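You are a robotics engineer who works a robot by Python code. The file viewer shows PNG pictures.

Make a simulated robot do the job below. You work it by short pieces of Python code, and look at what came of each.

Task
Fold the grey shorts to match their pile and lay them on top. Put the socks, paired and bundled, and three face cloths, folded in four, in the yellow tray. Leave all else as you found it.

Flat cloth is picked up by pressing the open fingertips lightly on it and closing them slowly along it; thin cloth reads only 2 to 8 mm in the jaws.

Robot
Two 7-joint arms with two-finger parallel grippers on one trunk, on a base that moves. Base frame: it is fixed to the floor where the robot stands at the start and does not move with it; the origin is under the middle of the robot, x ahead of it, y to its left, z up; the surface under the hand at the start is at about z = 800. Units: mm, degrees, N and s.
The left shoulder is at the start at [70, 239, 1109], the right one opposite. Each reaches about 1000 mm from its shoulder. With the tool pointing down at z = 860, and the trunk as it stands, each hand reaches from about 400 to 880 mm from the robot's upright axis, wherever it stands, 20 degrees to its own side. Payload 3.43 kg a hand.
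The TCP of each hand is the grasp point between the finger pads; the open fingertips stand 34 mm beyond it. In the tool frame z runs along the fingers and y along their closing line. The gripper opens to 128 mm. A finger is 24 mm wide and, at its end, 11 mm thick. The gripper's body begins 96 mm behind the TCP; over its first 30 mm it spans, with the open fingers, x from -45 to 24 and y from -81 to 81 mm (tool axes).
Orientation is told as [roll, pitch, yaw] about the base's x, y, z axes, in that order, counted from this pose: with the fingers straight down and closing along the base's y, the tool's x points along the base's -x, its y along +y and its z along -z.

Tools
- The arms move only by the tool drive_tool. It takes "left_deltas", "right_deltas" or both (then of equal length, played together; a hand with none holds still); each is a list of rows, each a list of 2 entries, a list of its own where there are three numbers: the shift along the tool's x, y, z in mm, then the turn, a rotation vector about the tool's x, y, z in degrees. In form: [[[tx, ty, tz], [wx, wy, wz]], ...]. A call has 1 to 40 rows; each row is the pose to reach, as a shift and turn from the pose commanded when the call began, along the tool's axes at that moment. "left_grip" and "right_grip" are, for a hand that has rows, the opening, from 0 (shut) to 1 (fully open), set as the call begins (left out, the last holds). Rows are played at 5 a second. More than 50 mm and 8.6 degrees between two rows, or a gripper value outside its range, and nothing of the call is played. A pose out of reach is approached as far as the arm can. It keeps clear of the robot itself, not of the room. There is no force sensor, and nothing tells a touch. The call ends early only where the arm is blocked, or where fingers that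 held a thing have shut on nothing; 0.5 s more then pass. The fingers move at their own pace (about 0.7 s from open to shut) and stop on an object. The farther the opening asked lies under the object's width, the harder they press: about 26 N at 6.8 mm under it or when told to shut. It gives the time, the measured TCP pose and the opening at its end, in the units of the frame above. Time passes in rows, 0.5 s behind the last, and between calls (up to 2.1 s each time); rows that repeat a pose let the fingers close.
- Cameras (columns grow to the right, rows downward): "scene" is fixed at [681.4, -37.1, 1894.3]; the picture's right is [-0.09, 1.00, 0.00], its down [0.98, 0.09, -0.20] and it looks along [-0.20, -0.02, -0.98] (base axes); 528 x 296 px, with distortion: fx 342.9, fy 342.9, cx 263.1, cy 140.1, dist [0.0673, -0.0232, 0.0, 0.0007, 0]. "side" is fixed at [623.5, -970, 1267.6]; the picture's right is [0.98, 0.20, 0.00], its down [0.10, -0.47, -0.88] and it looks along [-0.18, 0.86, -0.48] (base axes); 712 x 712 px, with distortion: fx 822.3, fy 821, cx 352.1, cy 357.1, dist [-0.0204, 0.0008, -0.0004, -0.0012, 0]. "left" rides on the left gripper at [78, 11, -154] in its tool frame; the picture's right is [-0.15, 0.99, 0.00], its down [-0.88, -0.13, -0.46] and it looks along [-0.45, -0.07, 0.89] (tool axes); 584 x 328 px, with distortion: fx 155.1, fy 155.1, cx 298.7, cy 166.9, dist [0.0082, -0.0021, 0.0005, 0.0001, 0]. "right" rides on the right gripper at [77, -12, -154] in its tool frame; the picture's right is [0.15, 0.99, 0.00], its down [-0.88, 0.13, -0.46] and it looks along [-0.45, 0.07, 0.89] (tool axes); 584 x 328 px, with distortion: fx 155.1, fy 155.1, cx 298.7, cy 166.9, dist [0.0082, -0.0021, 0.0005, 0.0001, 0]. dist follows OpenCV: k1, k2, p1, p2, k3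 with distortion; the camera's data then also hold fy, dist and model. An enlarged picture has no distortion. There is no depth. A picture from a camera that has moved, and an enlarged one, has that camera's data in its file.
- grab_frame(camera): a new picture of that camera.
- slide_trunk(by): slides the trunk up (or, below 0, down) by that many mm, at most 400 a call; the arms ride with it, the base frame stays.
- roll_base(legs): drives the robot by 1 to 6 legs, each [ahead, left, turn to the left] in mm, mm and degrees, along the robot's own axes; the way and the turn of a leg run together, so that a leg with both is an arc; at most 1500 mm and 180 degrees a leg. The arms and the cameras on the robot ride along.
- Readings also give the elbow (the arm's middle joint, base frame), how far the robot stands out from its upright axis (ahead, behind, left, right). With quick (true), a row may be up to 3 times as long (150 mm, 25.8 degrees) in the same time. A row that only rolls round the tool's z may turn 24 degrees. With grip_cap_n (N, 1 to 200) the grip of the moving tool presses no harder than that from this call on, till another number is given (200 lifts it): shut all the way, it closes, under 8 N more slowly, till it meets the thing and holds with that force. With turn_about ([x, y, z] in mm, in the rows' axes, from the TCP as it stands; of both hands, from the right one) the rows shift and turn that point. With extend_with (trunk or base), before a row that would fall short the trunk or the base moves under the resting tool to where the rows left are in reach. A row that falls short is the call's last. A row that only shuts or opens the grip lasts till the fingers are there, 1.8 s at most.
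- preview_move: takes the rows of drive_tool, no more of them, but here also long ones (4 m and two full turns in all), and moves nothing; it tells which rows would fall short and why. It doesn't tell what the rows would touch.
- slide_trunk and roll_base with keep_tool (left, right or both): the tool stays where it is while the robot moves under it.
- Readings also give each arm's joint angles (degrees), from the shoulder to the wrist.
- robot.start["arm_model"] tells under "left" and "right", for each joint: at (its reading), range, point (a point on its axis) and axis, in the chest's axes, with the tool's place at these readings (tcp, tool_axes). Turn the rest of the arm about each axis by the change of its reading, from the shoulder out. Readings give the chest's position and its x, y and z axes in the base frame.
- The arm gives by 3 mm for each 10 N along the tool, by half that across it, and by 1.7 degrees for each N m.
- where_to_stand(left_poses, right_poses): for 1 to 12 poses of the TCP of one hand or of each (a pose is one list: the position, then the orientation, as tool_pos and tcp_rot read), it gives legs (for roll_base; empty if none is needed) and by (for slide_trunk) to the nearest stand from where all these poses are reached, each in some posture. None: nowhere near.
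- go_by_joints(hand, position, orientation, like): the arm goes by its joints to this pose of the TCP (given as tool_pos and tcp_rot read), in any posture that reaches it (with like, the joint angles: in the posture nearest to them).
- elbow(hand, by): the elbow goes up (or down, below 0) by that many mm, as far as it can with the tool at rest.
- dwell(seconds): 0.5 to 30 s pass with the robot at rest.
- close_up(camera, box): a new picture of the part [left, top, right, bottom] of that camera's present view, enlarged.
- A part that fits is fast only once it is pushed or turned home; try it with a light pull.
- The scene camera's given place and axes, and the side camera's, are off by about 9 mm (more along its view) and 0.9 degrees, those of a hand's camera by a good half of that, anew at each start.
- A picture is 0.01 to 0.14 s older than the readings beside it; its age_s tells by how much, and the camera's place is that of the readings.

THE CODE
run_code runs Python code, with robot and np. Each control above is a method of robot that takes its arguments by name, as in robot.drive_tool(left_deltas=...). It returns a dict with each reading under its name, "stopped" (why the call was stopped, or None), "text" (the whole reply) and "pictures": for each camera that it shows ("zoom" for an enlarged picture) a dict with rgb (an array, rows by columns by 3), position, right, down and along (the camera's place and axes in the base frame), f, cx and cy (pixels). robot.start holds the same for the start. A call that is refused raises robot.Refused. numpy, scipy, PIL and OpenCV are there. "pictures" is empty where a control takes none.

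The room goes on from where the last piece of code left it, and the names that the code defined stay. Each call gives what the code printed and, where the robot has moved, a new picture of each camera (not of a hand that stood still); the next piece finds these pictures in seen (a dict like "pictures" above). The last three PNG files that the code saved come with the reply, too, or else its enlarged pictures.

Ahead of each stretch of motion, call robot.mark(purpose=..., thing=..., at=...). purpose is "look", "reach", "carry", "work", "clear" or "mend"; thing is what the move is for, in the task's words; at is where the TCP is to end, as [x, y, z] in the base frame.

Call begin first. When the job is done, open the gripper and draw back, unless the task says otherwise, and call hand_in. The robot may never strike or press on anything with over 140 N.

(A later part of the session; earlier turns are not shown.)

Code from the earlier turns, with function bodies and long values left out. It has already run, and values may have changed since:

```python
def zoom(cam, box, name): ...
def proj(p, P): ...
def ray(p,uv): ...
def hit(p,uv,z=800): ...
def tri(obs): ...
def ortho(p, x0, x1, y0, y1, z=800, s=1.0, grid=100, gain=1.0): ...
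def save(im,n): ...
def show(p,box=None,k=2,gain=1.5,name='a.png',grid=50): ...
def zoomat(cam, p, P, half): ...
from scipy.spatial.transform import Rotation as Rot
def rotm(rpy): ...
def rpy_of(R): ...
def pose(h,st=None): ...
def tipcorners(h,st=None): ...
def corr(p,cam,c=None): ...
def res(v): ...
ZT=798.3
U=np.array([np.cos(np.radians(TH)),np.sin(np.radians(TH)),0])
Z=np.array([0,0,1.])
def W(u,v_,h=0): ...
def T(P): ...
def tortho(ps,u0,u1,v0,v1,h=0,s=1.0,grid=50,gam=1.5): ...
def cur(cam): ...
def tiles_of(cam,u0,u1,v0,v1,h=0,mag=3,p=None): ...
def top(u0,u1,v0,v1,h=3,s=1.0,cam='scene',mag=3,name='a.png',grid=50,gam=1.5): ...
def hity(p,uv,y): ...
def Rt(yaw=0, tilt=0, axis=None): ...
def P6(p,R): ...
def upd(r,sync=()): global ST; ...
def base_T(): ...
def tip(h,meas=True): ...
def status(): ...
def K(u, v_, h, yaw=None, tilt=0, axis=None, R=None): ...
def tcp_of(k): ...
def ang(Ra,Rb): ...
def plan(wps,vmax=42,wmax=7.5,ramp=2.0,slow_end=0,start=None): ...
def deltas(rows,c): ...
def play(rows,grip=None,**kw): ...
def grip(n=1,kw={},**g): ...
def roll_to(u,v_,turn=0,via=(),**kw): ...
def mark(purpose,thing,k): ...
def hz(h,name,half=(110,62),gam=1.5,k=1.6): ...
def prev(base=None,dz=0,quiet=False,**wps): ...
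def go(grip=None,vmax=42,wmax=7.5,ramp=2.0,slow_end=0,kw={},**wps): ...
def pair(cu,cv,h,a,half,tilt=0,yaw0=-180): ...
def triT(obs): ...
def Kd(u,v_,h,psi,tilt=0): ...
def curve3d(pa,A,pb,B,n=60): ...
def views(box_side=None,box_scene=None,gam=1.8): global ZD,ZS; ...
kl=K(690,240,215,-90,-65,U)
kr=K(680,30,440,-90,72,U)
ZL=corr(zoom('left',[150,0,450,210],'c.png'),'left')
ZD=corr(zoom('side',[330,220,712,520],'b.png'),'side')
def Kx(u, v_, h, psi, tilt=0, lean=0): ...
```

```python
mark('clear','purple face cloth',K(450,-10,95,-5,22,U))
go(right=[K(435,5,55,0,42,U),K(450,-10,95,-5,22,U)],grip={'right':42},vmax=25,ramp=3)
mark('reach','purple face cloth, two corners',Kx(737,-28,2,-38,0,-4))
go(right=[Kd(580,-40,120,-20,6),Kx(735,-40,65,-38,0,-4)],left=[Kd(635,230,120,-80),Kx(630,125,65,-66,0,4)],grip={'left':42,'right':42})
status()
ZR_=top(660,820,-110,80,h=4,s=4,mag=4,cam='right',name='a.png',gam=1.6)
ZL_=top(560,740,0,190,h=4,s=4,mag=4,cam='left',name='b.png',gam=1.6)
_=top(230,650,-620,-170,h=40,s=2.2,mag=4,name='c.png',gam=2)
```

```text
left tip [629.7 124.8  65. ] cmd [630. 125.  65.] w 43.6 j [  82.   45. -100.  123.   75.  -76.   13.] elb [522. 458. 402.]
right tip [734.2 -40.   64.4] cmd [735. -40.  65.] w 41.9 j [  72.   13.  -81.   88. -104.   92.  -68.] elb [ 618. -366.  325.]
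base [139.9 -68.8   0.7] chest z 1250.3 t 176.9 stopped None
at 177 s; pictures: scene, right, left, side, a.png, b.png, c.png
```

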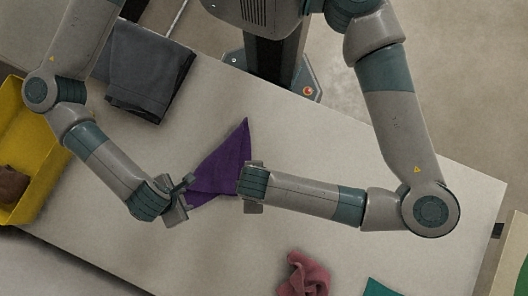

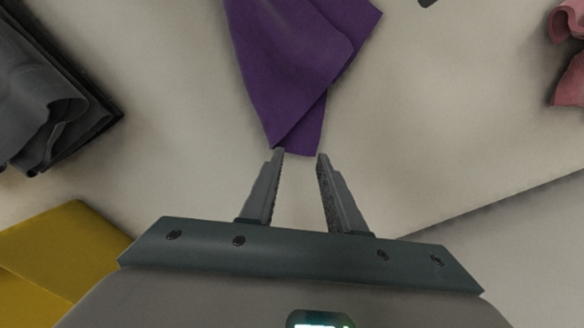

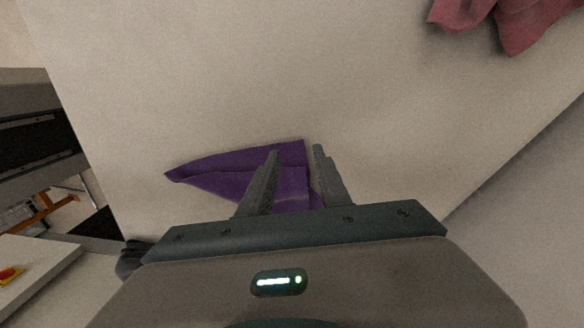

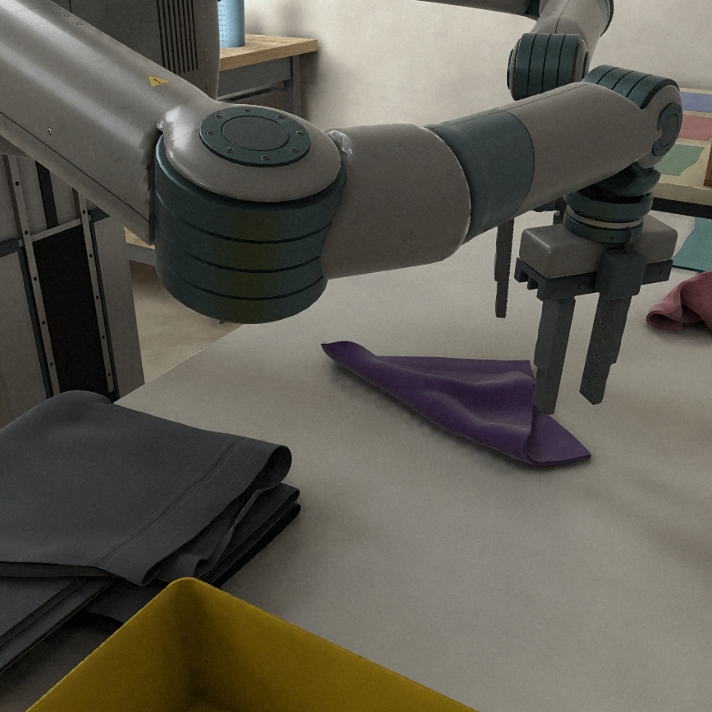

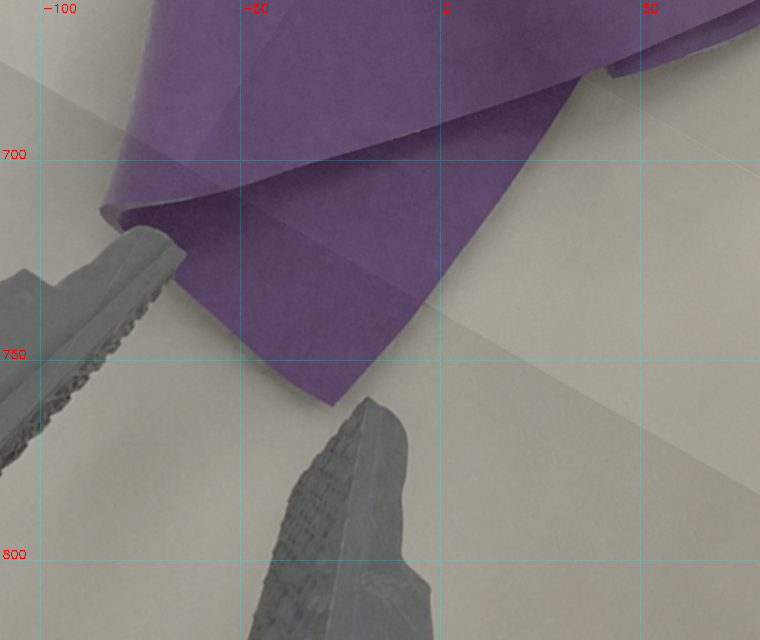

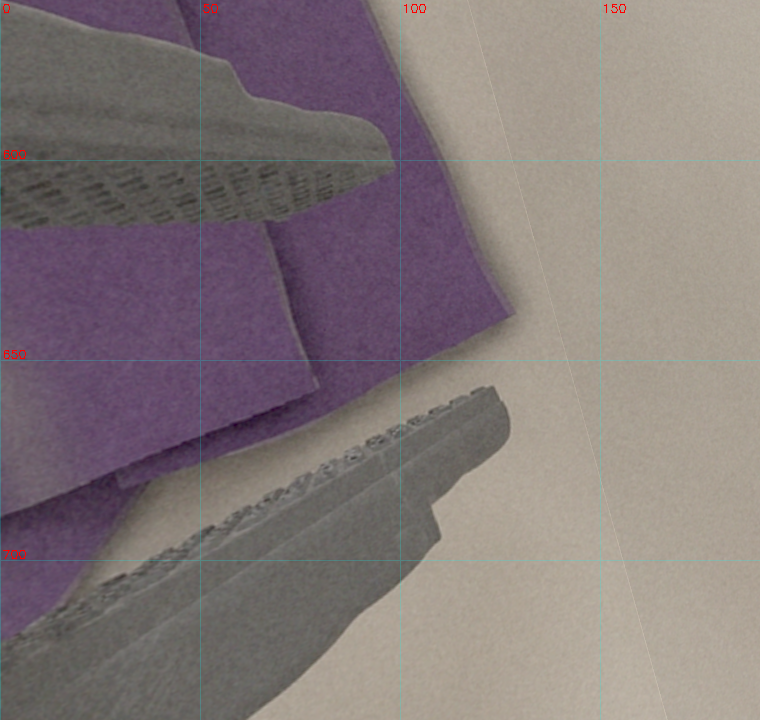

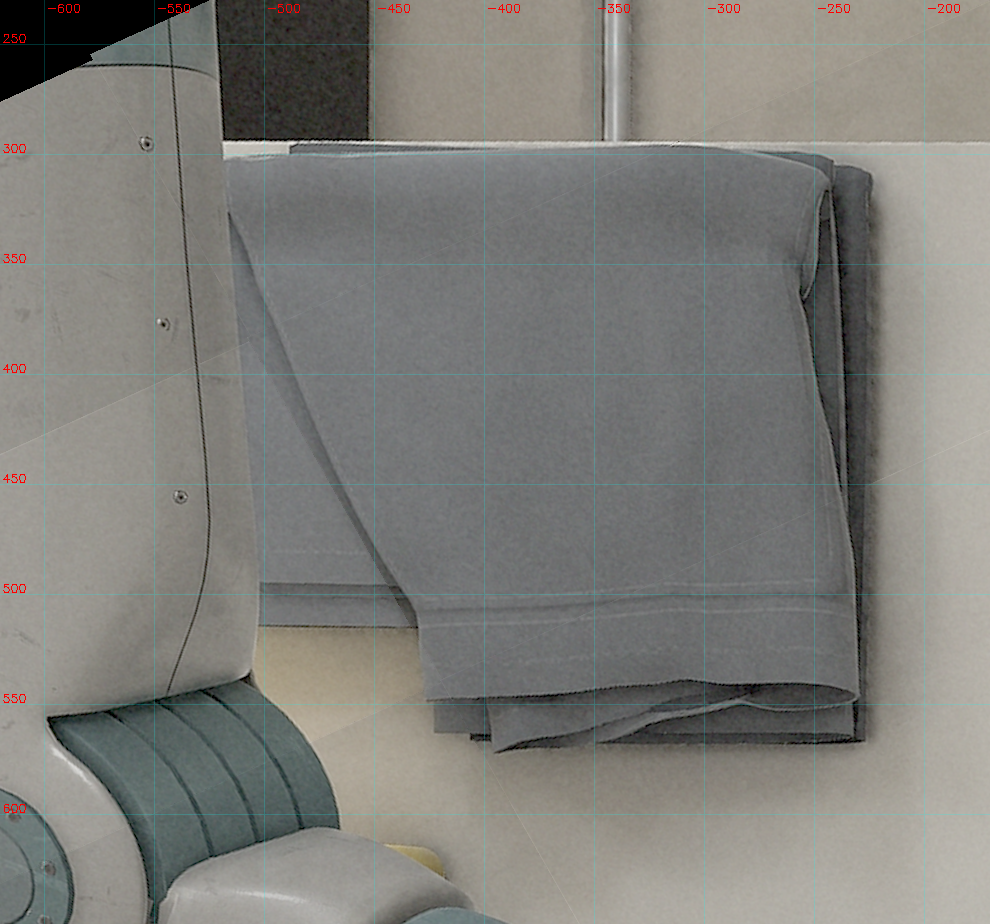

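```python
kl=Kx(632,105,3,-64,-3,3); kr=Kx(738,-27.5,3,-42,-3,-4)
mark('reach','purple face cloth, two corners',kr)
go(left=[Kx(632,106,25,-64,-3,3),kl],right=[Kx(738,-28,25,-42,-3,-4),kr],vmax=22,slow_end=3)
status()
mark('work','purple face cloth, pinch corners',kr)
grip(5,left=0,right=0,kw={'grip_cap_n':22})
status()
save(np.vstack([hz('left',None,(70,40),gam=2),hz('right',None,(70,40),gam=2)]),'a.png')
```

```text
left tip [631.4 104.2   4.3] cmd [632. 105.   3.] w 40.8 j [  76.   41. -101.  116.   73.  -73.   13.] elb [535. 434. 363.]
right tip [737.8 -27.5   4.3] cmd [738.  -27.5   3. ] w 41.7 j [  68.    9.  -84.   79. -107.   90.  -68.] elb [ 612. -335.  298.]
base [139.9 -68.8   0.7] chest z 1250.3 t 178.7 stopped None
left tip [632.6 104.2   5.1] cmd [632. 105.   3.] w 4.8 j [  76.   41. -101.  116.   74.  -73.   13.] elb [535. 434. 363.]
right tip [737.5 -27.3   4.9] cmd [738.  -27.5   3. ] w 5.2 j [  68.    9.  -84.   78. -107.   90.  -68.] elb [ 613. -334.  299.]
base [139.9 -68.8   0.7] chest z 1250.3 t 181.1 stopped None
at 181 s; pictures: scene, right, left, side, a.png
```

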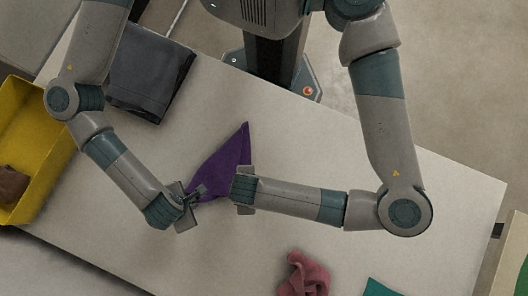

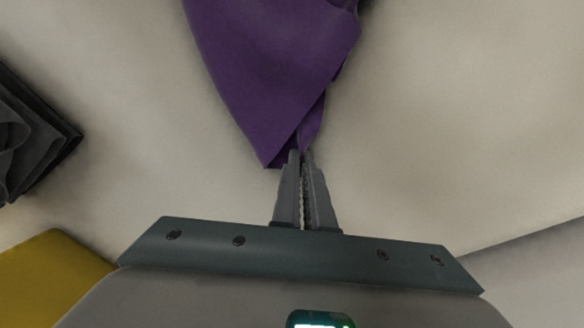

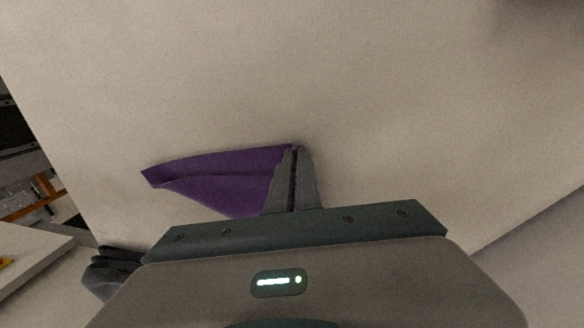

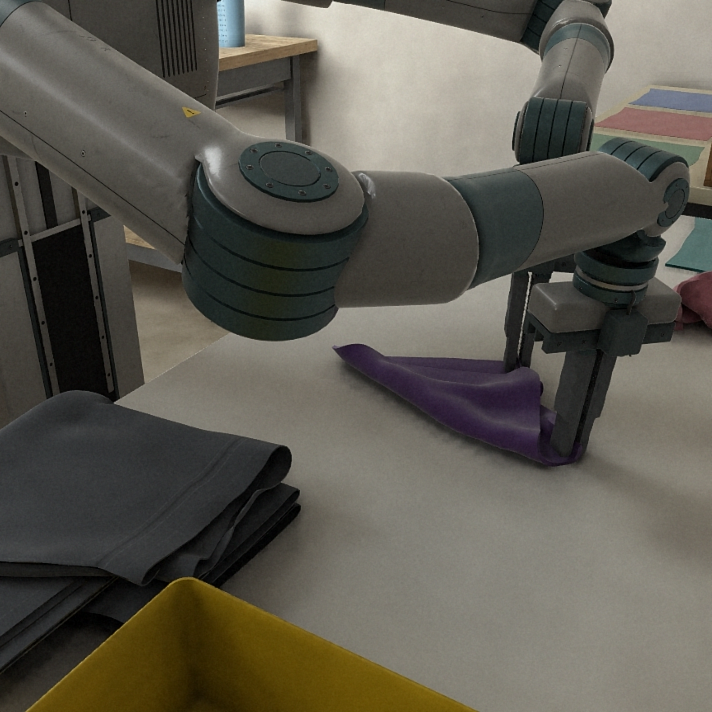

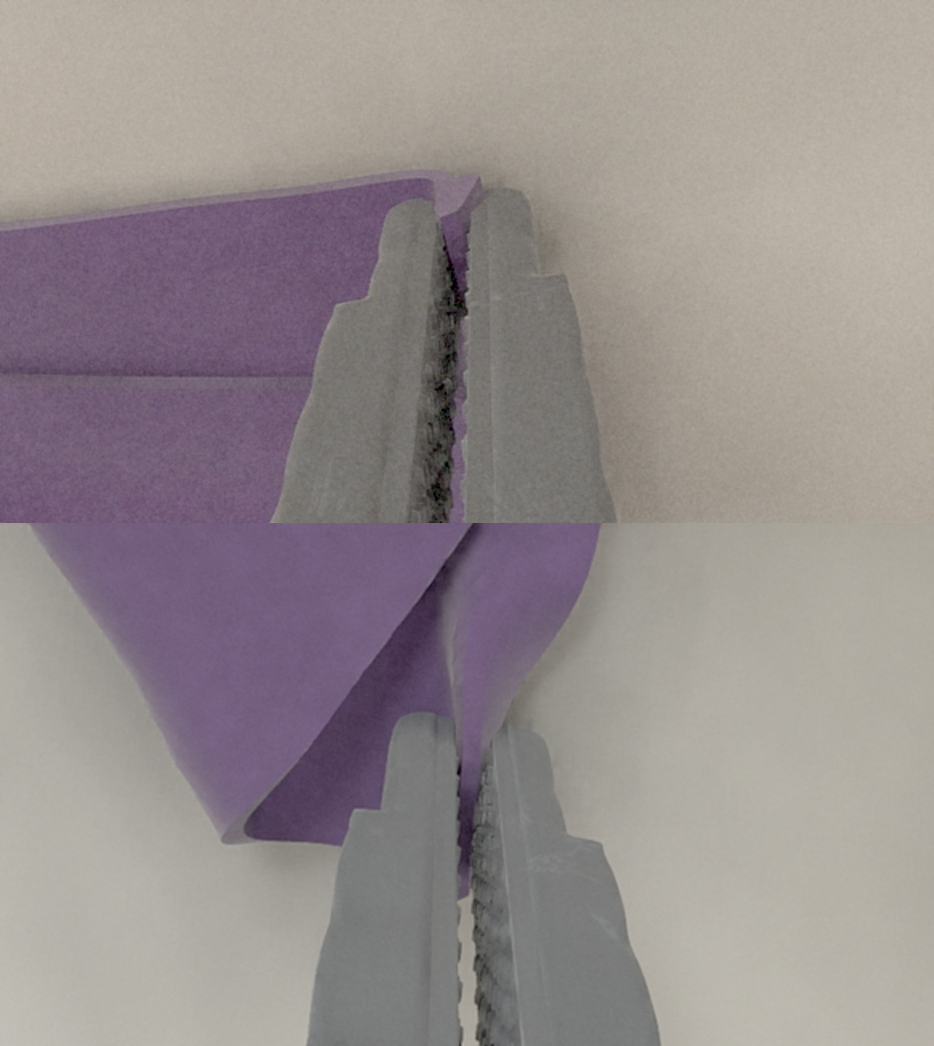

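```python
mark('work','purple face cloth, hang it square',Kd(630,-100,290,-90))
go(left=[Kx(628,108,50,-66,0,2),Kx(615,112,170,-78),Kd(620,105,290,-90)],right=[Kx(730,-34,50,-48,0,-3),Kx(675,-70,170,-70),Kd(620,-100,290,-90)],vmax=32,ramp=3)
status()
ZD=corr(zoom('side',[300,80,712,490],'b.png'),'side'); show(ZD,k=1.4,gain=1.8,name='b.png',grid=50)
save(np.vstack([hz('left',None,(110,62),gam=2),hz('right',None,(160,90),gam=2)]),'a.png')
```

```text
left tip [619.9 104.5 289.8] cmd [620. 105. 290.] w 4.5 j [104.  41. -88. 123. 104. -93.  -8.] elb [537. 433. 536.]
right tip [ 619.8 -100.4  289.2] cmd [ 620. -100.  290.] w 4.6 j [ 98.  23. -81. 117. -78.  97.   6.] elb [ 618. -436.  512.]
base [139.9 -68.8   0.7] chest z 1249.9 t 185.0 stopped None
at 186 s; pictures: scene, right, left, side, b.png, a.png
```

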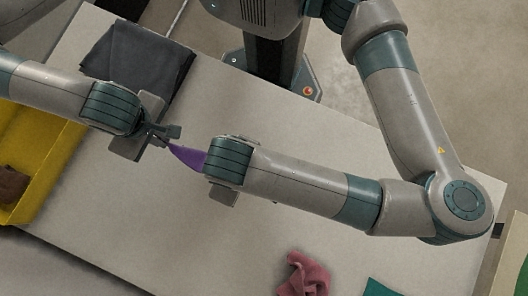

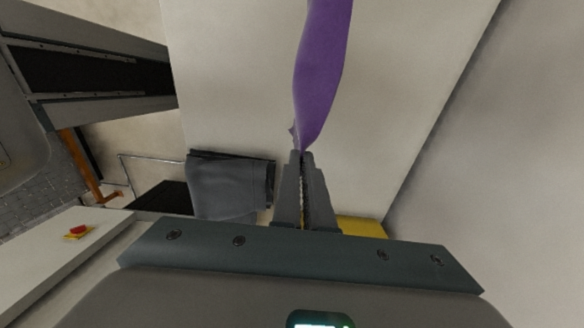

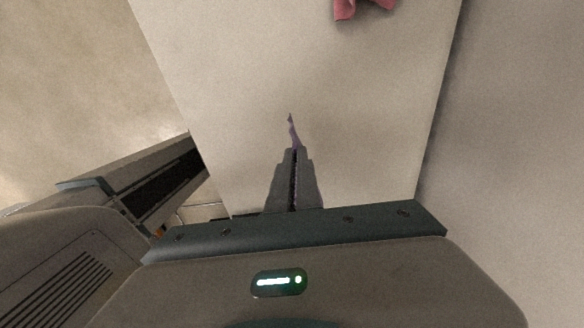

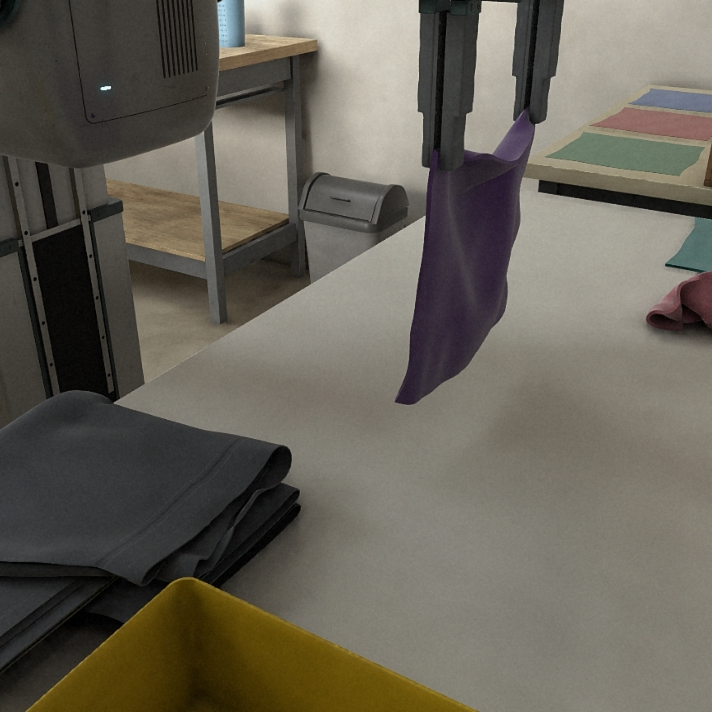

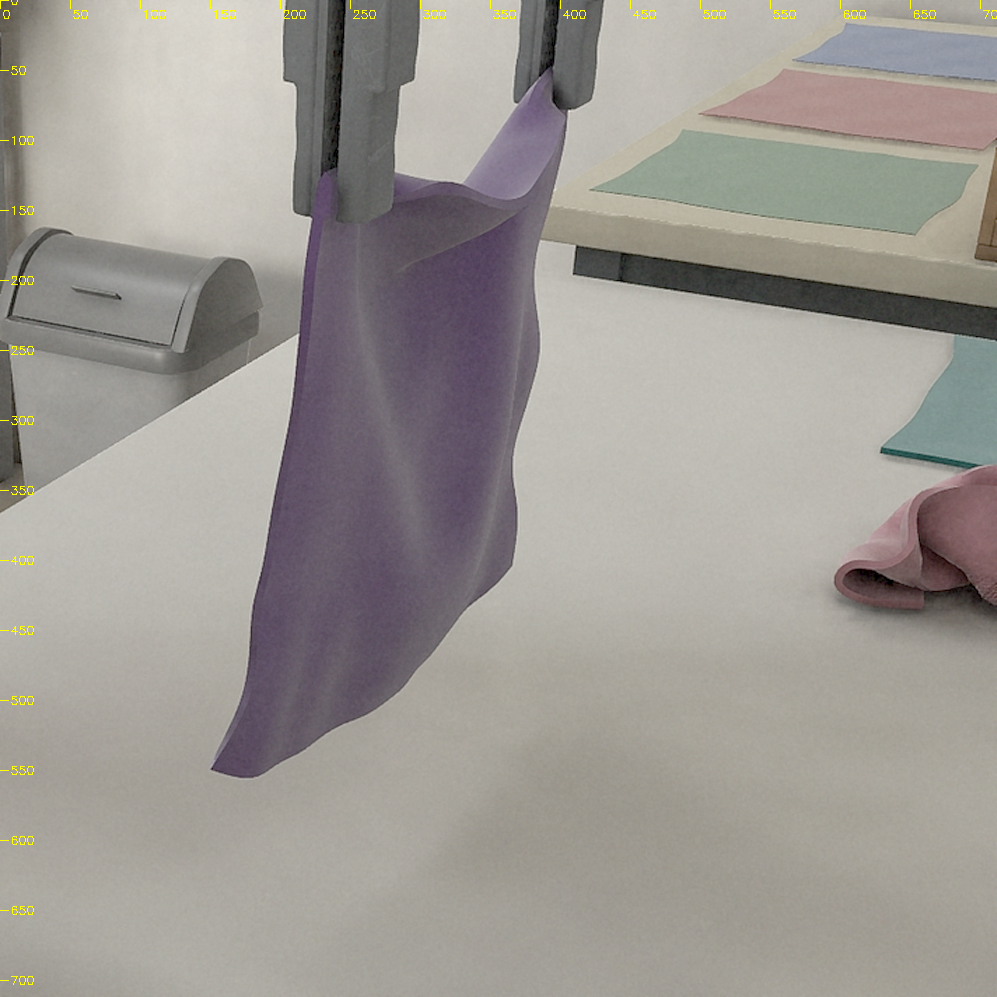

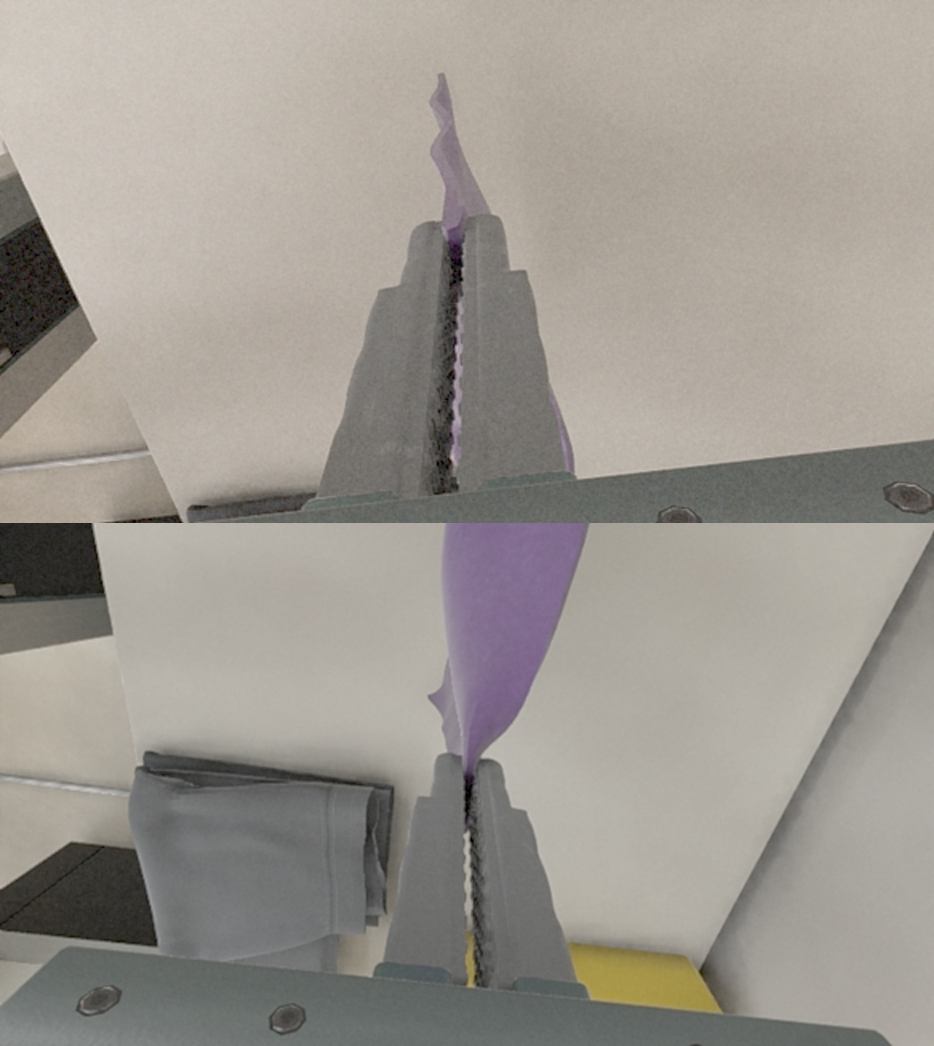

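```python
rc=corr(cur('right'),'right'); lc=corr(cur('left'),'left')
ZR=corr(zoom('right',[270,105,330,160],'a.png'),'right'); ZL=corr(zoom('left',[265,100,325,155],'c.png'),'left')
show(ZR,k=1.5,gain=1.8,name='a.png',grid=25); show(ZL,k=1.5,gain=1.8,name='c.png',grid=25)
a,e=triT([(ZD,(151,549)),(rc,(289,129))]); b,e2=triT([(ZD,(366,404)),(lc,(289.5,114))]); print(a,e,b,e2,np.linalg.norm(a-b))
```

```text
[ 589.7 -120.3   66. ] [5.1 5.1] [606.3 129.8  61.7] [7.1 7.1] 250.68717557944603
at 188 s; pictures: a.png, c.png
```

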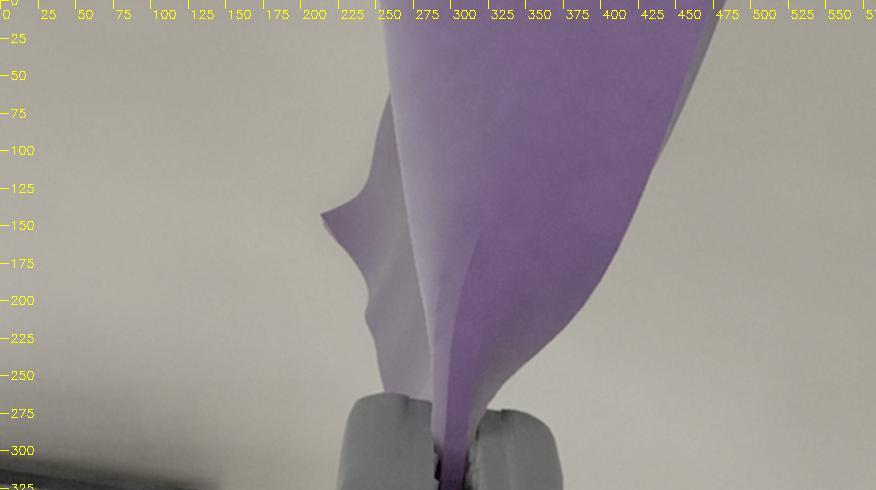

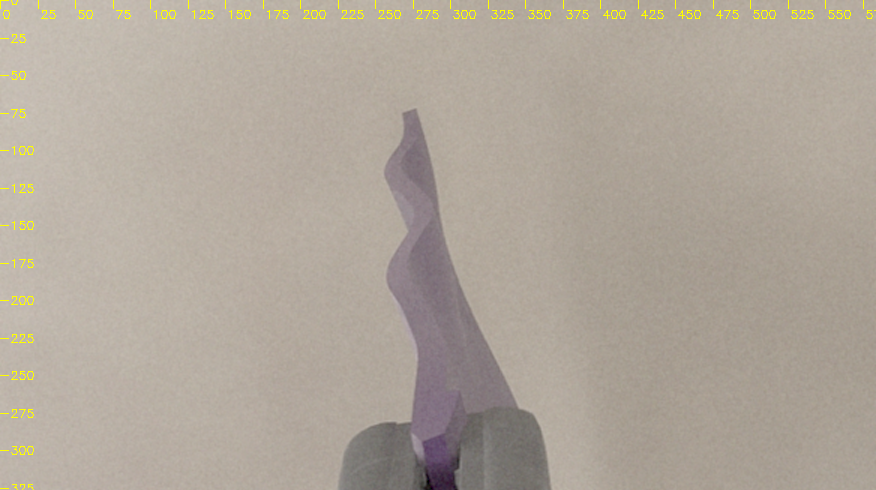

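```python
def two(u,cv,h,half,tilt=0): return Kd(u,cv+half,h,-90,tilt),Kd(u,cv-half,h,-90,tilt)
def go2(path,**kw): return go(left=[p[0] for p in path],right=[p[1] for p in path],**kw)
mark('work','purple face cloth, fold in half',Kd(640,-105,22,-90,45))
go2([two(622,2,240,108),two(690,2,170,108.5),two(765,2,100,108.5)],vmax=24,ramp=3)
status()
_=top(540,860,-200,200,h=4,s=3,mag=4,name='a.png',gam=1.6)
ZD=corr(zoom('side',[350,230,712,560],'b.png'),'side'); show(ZD,k=1.4,gain=1.8,name='b.png',grid=50)
```

```text
left tip [765.1 111.   99.2] cmd [765.  110.5 100. ] w 4.5 j [ 86.  34. -97.  97.  86. -82. -28.] elb [576. 390. 425.]
right tip [ 764.3 -106.5   99.3] cmd [ 765.  -106.5  100. ] w 4.6 j [ 82.  20. -91.  91. -98.  87. -18.] elb [ 624. -417.  396.]
base [139.9 -68.8   0.7] chest z 1249.6 t 191.7 stopped None
at 192 s; pictures: scene, right, left, side, a.png, b.png
```

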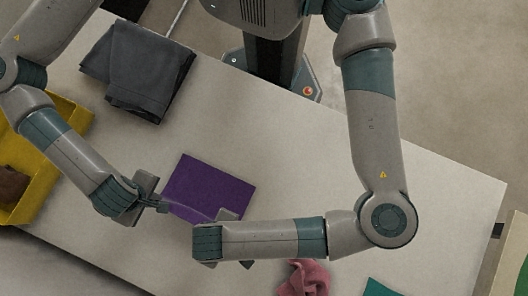

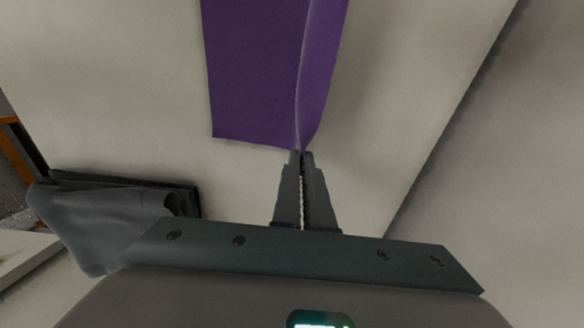

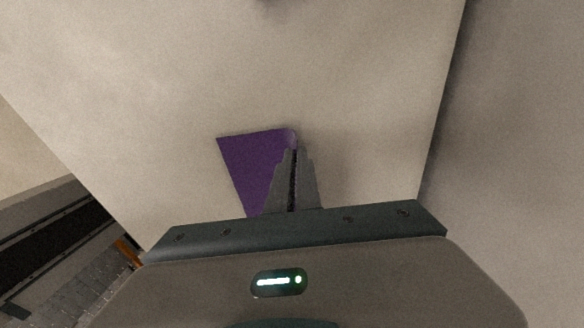

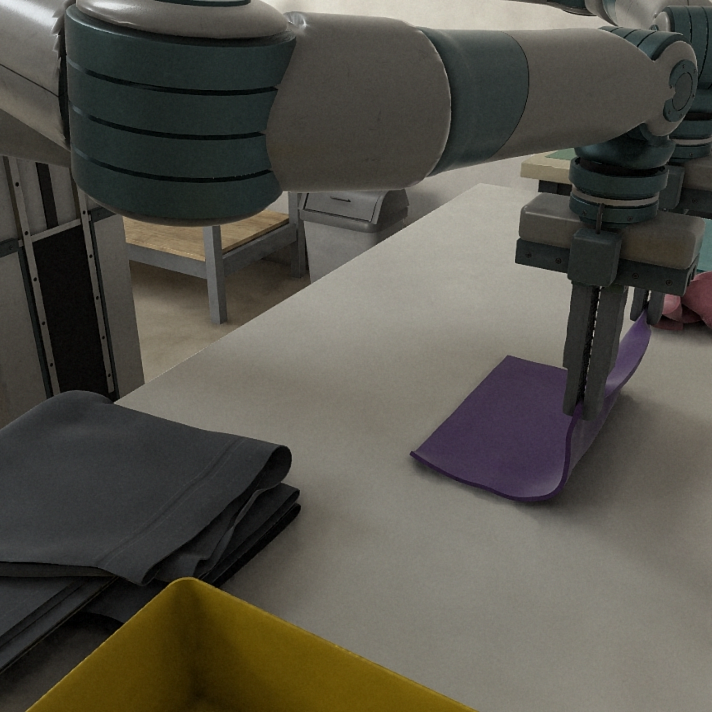

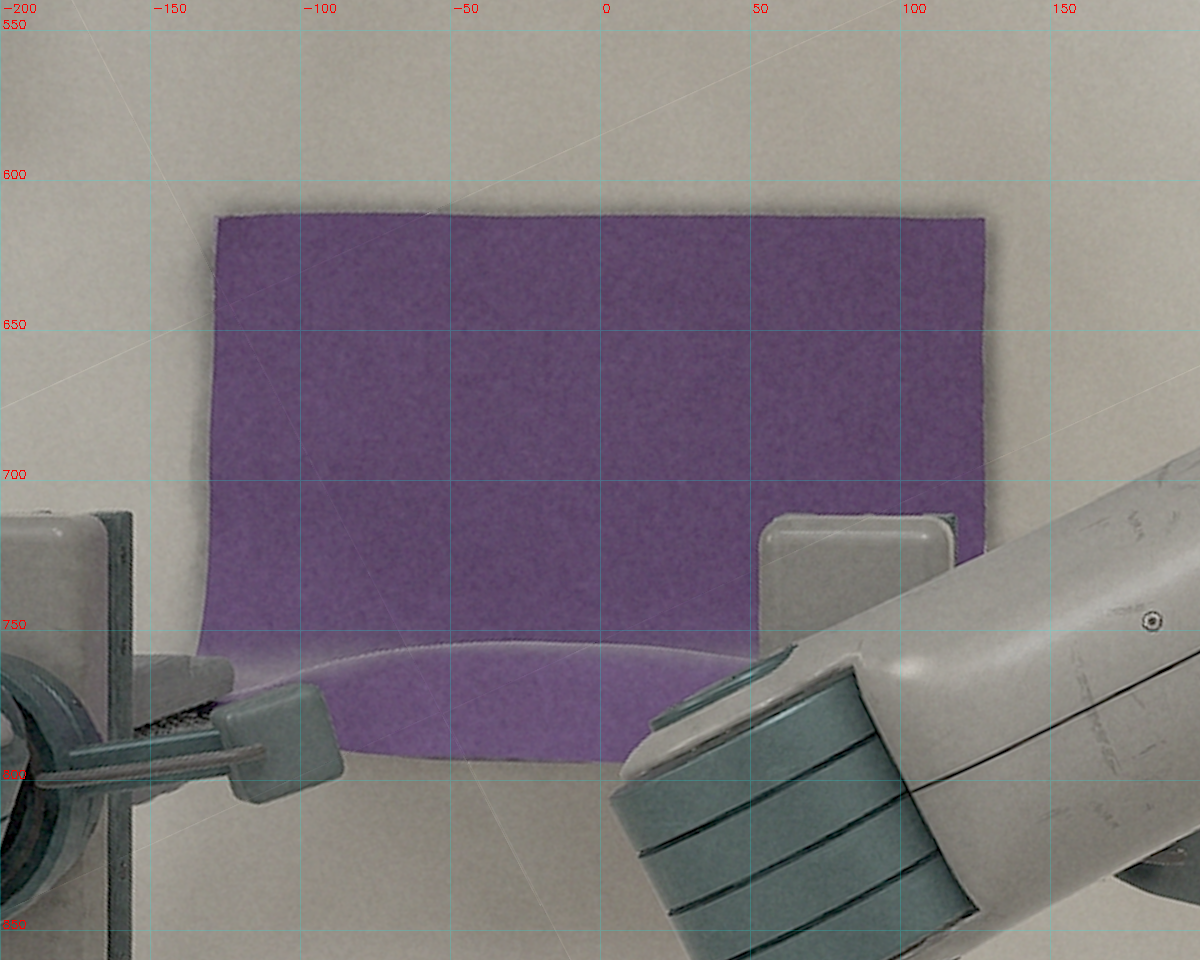

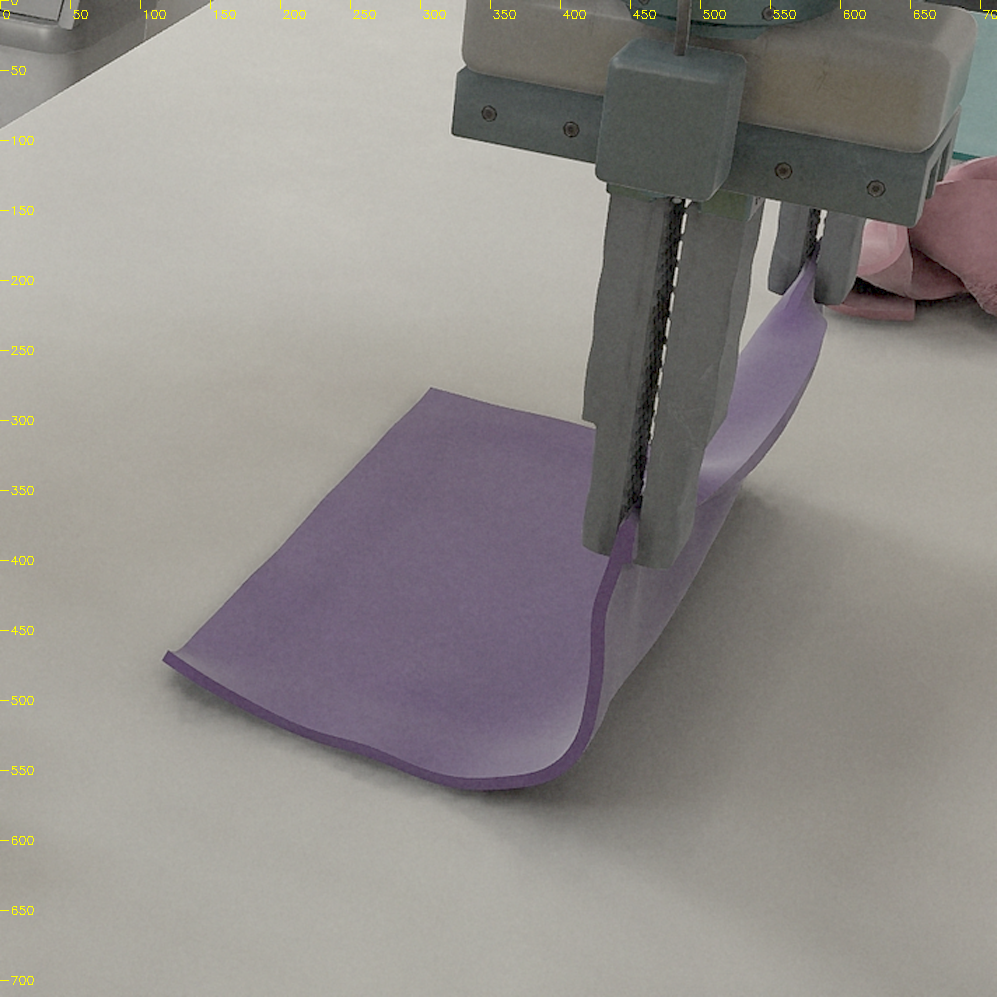

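```python
go2([two(720,1,98,110,15),two(666,0.5,62,111,35),two(641,0.5,21,111,45)],vmax=20,wmax=6,ramp=2,slow_end=3)
status()
_=top(540,860,-200,200,h=8,s=3,mag=4,name='a.png',gam=1.6)
ZD=corr(zoom('side',[330,260,630,560],'b.png'),'side'); show(ZD,k=1.4,gain=1.8,name='b.png',grid=50)
```

```text
left tip [640.9 111.6  20.5] cmd [641.  111.5  21. ] w 4.5 j [  65.   41. -114.  138.    3.  -93.   18.] elb [509. 432. 295.]
right tip [ 640.3 -109.6   20.7] cmd [ 641.  -110.5   21. ] w 4.5 j [  71.   16. -119.  131. -164.  104.   33.] elb [ 606. -395.  305.]
base [139.9 -68.8   0.7] chest z 1251.0 t 194.5 stopped None
at 195 s; pictures: scene, right, left, side, a.png, b.png
```

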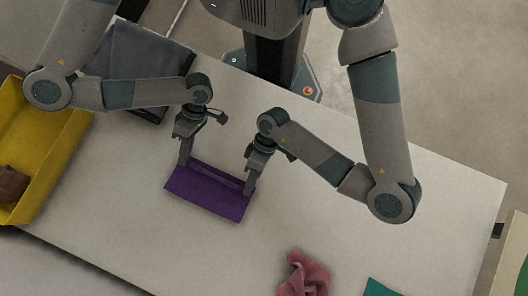

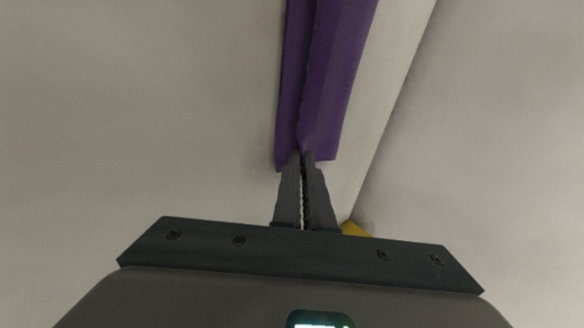

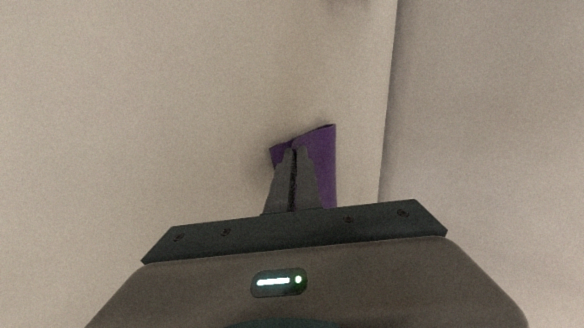

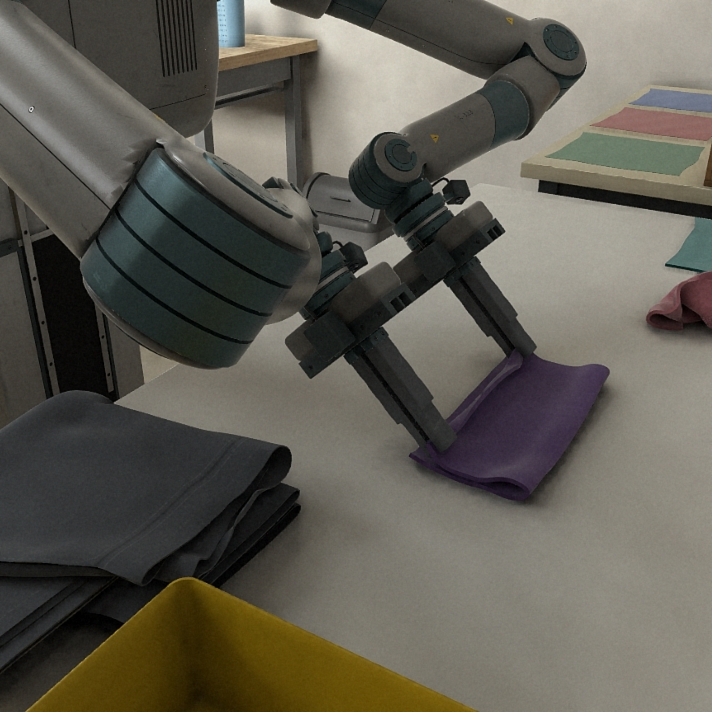

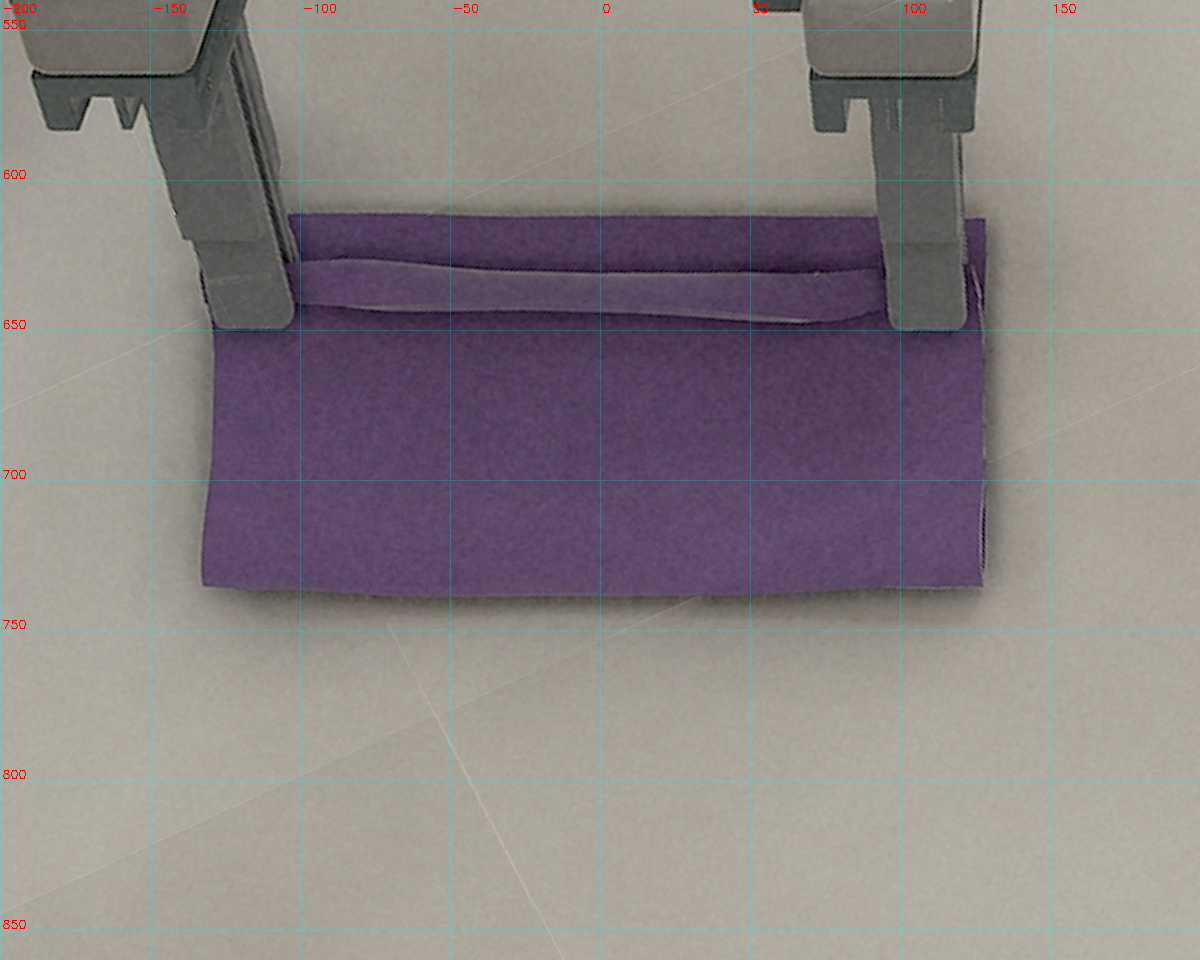

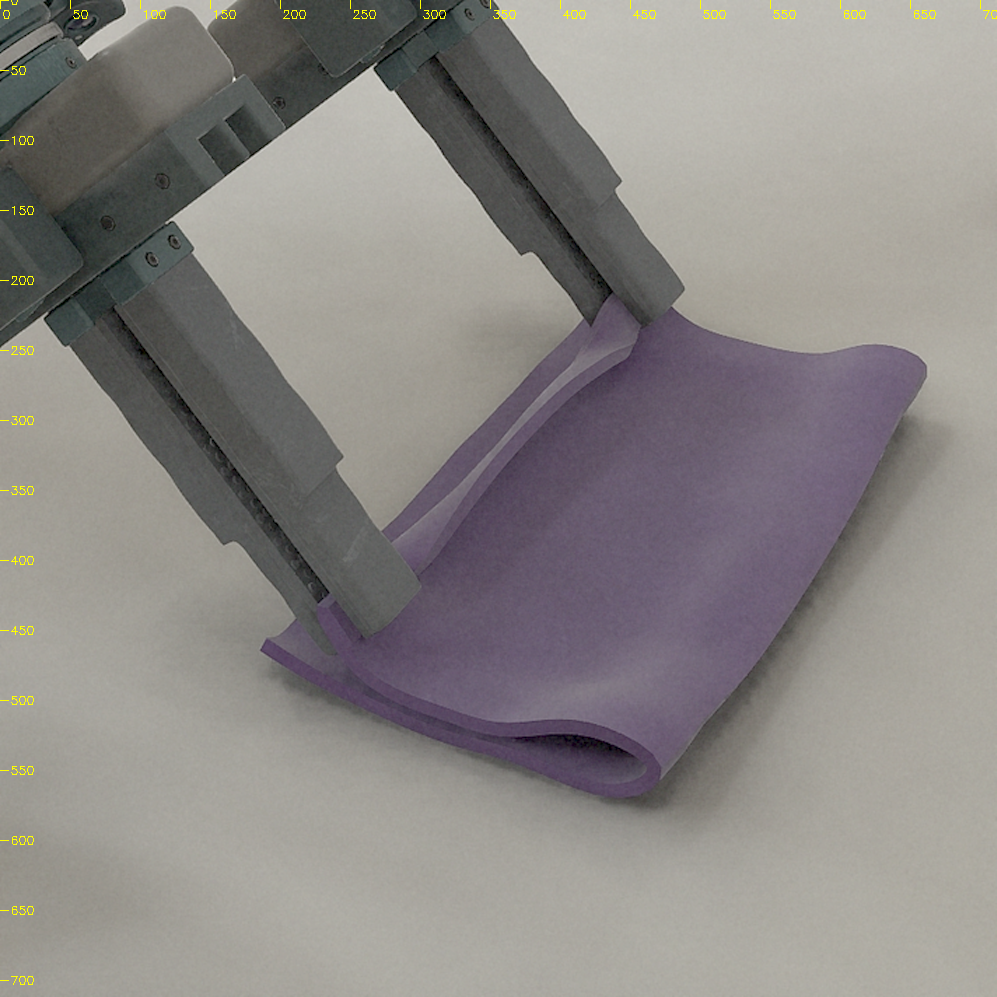

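```python
mark('clear','purple face cloth',Kd(605,110,70,-90,12))
go2([two(636,0.5,24,111,43),two(602,0.5,28,111,32),two(605,0.5,65,111,12)],grip={'left':22,'right':22},vmax=16,wmax=6,ramp=3)
mark('reach','purple face cloth, end of the strip',Kd(672,108,4,0,-5))
go(left=[Kd(672,125,60,0,-5)],right=[Kd(560,-230,150,-90,0)],grip={'left':50})
status()
_=top(540,860,-200,200,h=8,s=3,mag=4,name='a.png',gam=1.6)
ZD=corr(zoom('side',[330,260,630,560],'b.png'),'side'); show(ZD,k=1.4,gain=1.8,name='b.png',grid=50)
_=top(580,780,0,180,h=8,s=4,mag=4,cam='left',name='c.png',gam=1.6)
```

```text
left tip [671.7 124.8  59.6] cmd [672. 125.  60.] w 50.5 j [ 73.  44. -87. 114.  77. -82.  69.] elb [519. 451. 359.]
right tip [ 559.8 -230.   149.1] cmd [ 560. -230.  150.] w 21.4 j [ 91.  42. -97. 137. -95.  85.   5.] elb [ 554. -568.  451.]
base [139.9 -68.8   0.7] chest z 1249.7 t 200.4 stopped None
at 200 s; pictures: scene, right, left, side, a.png, b.png, c.png
```

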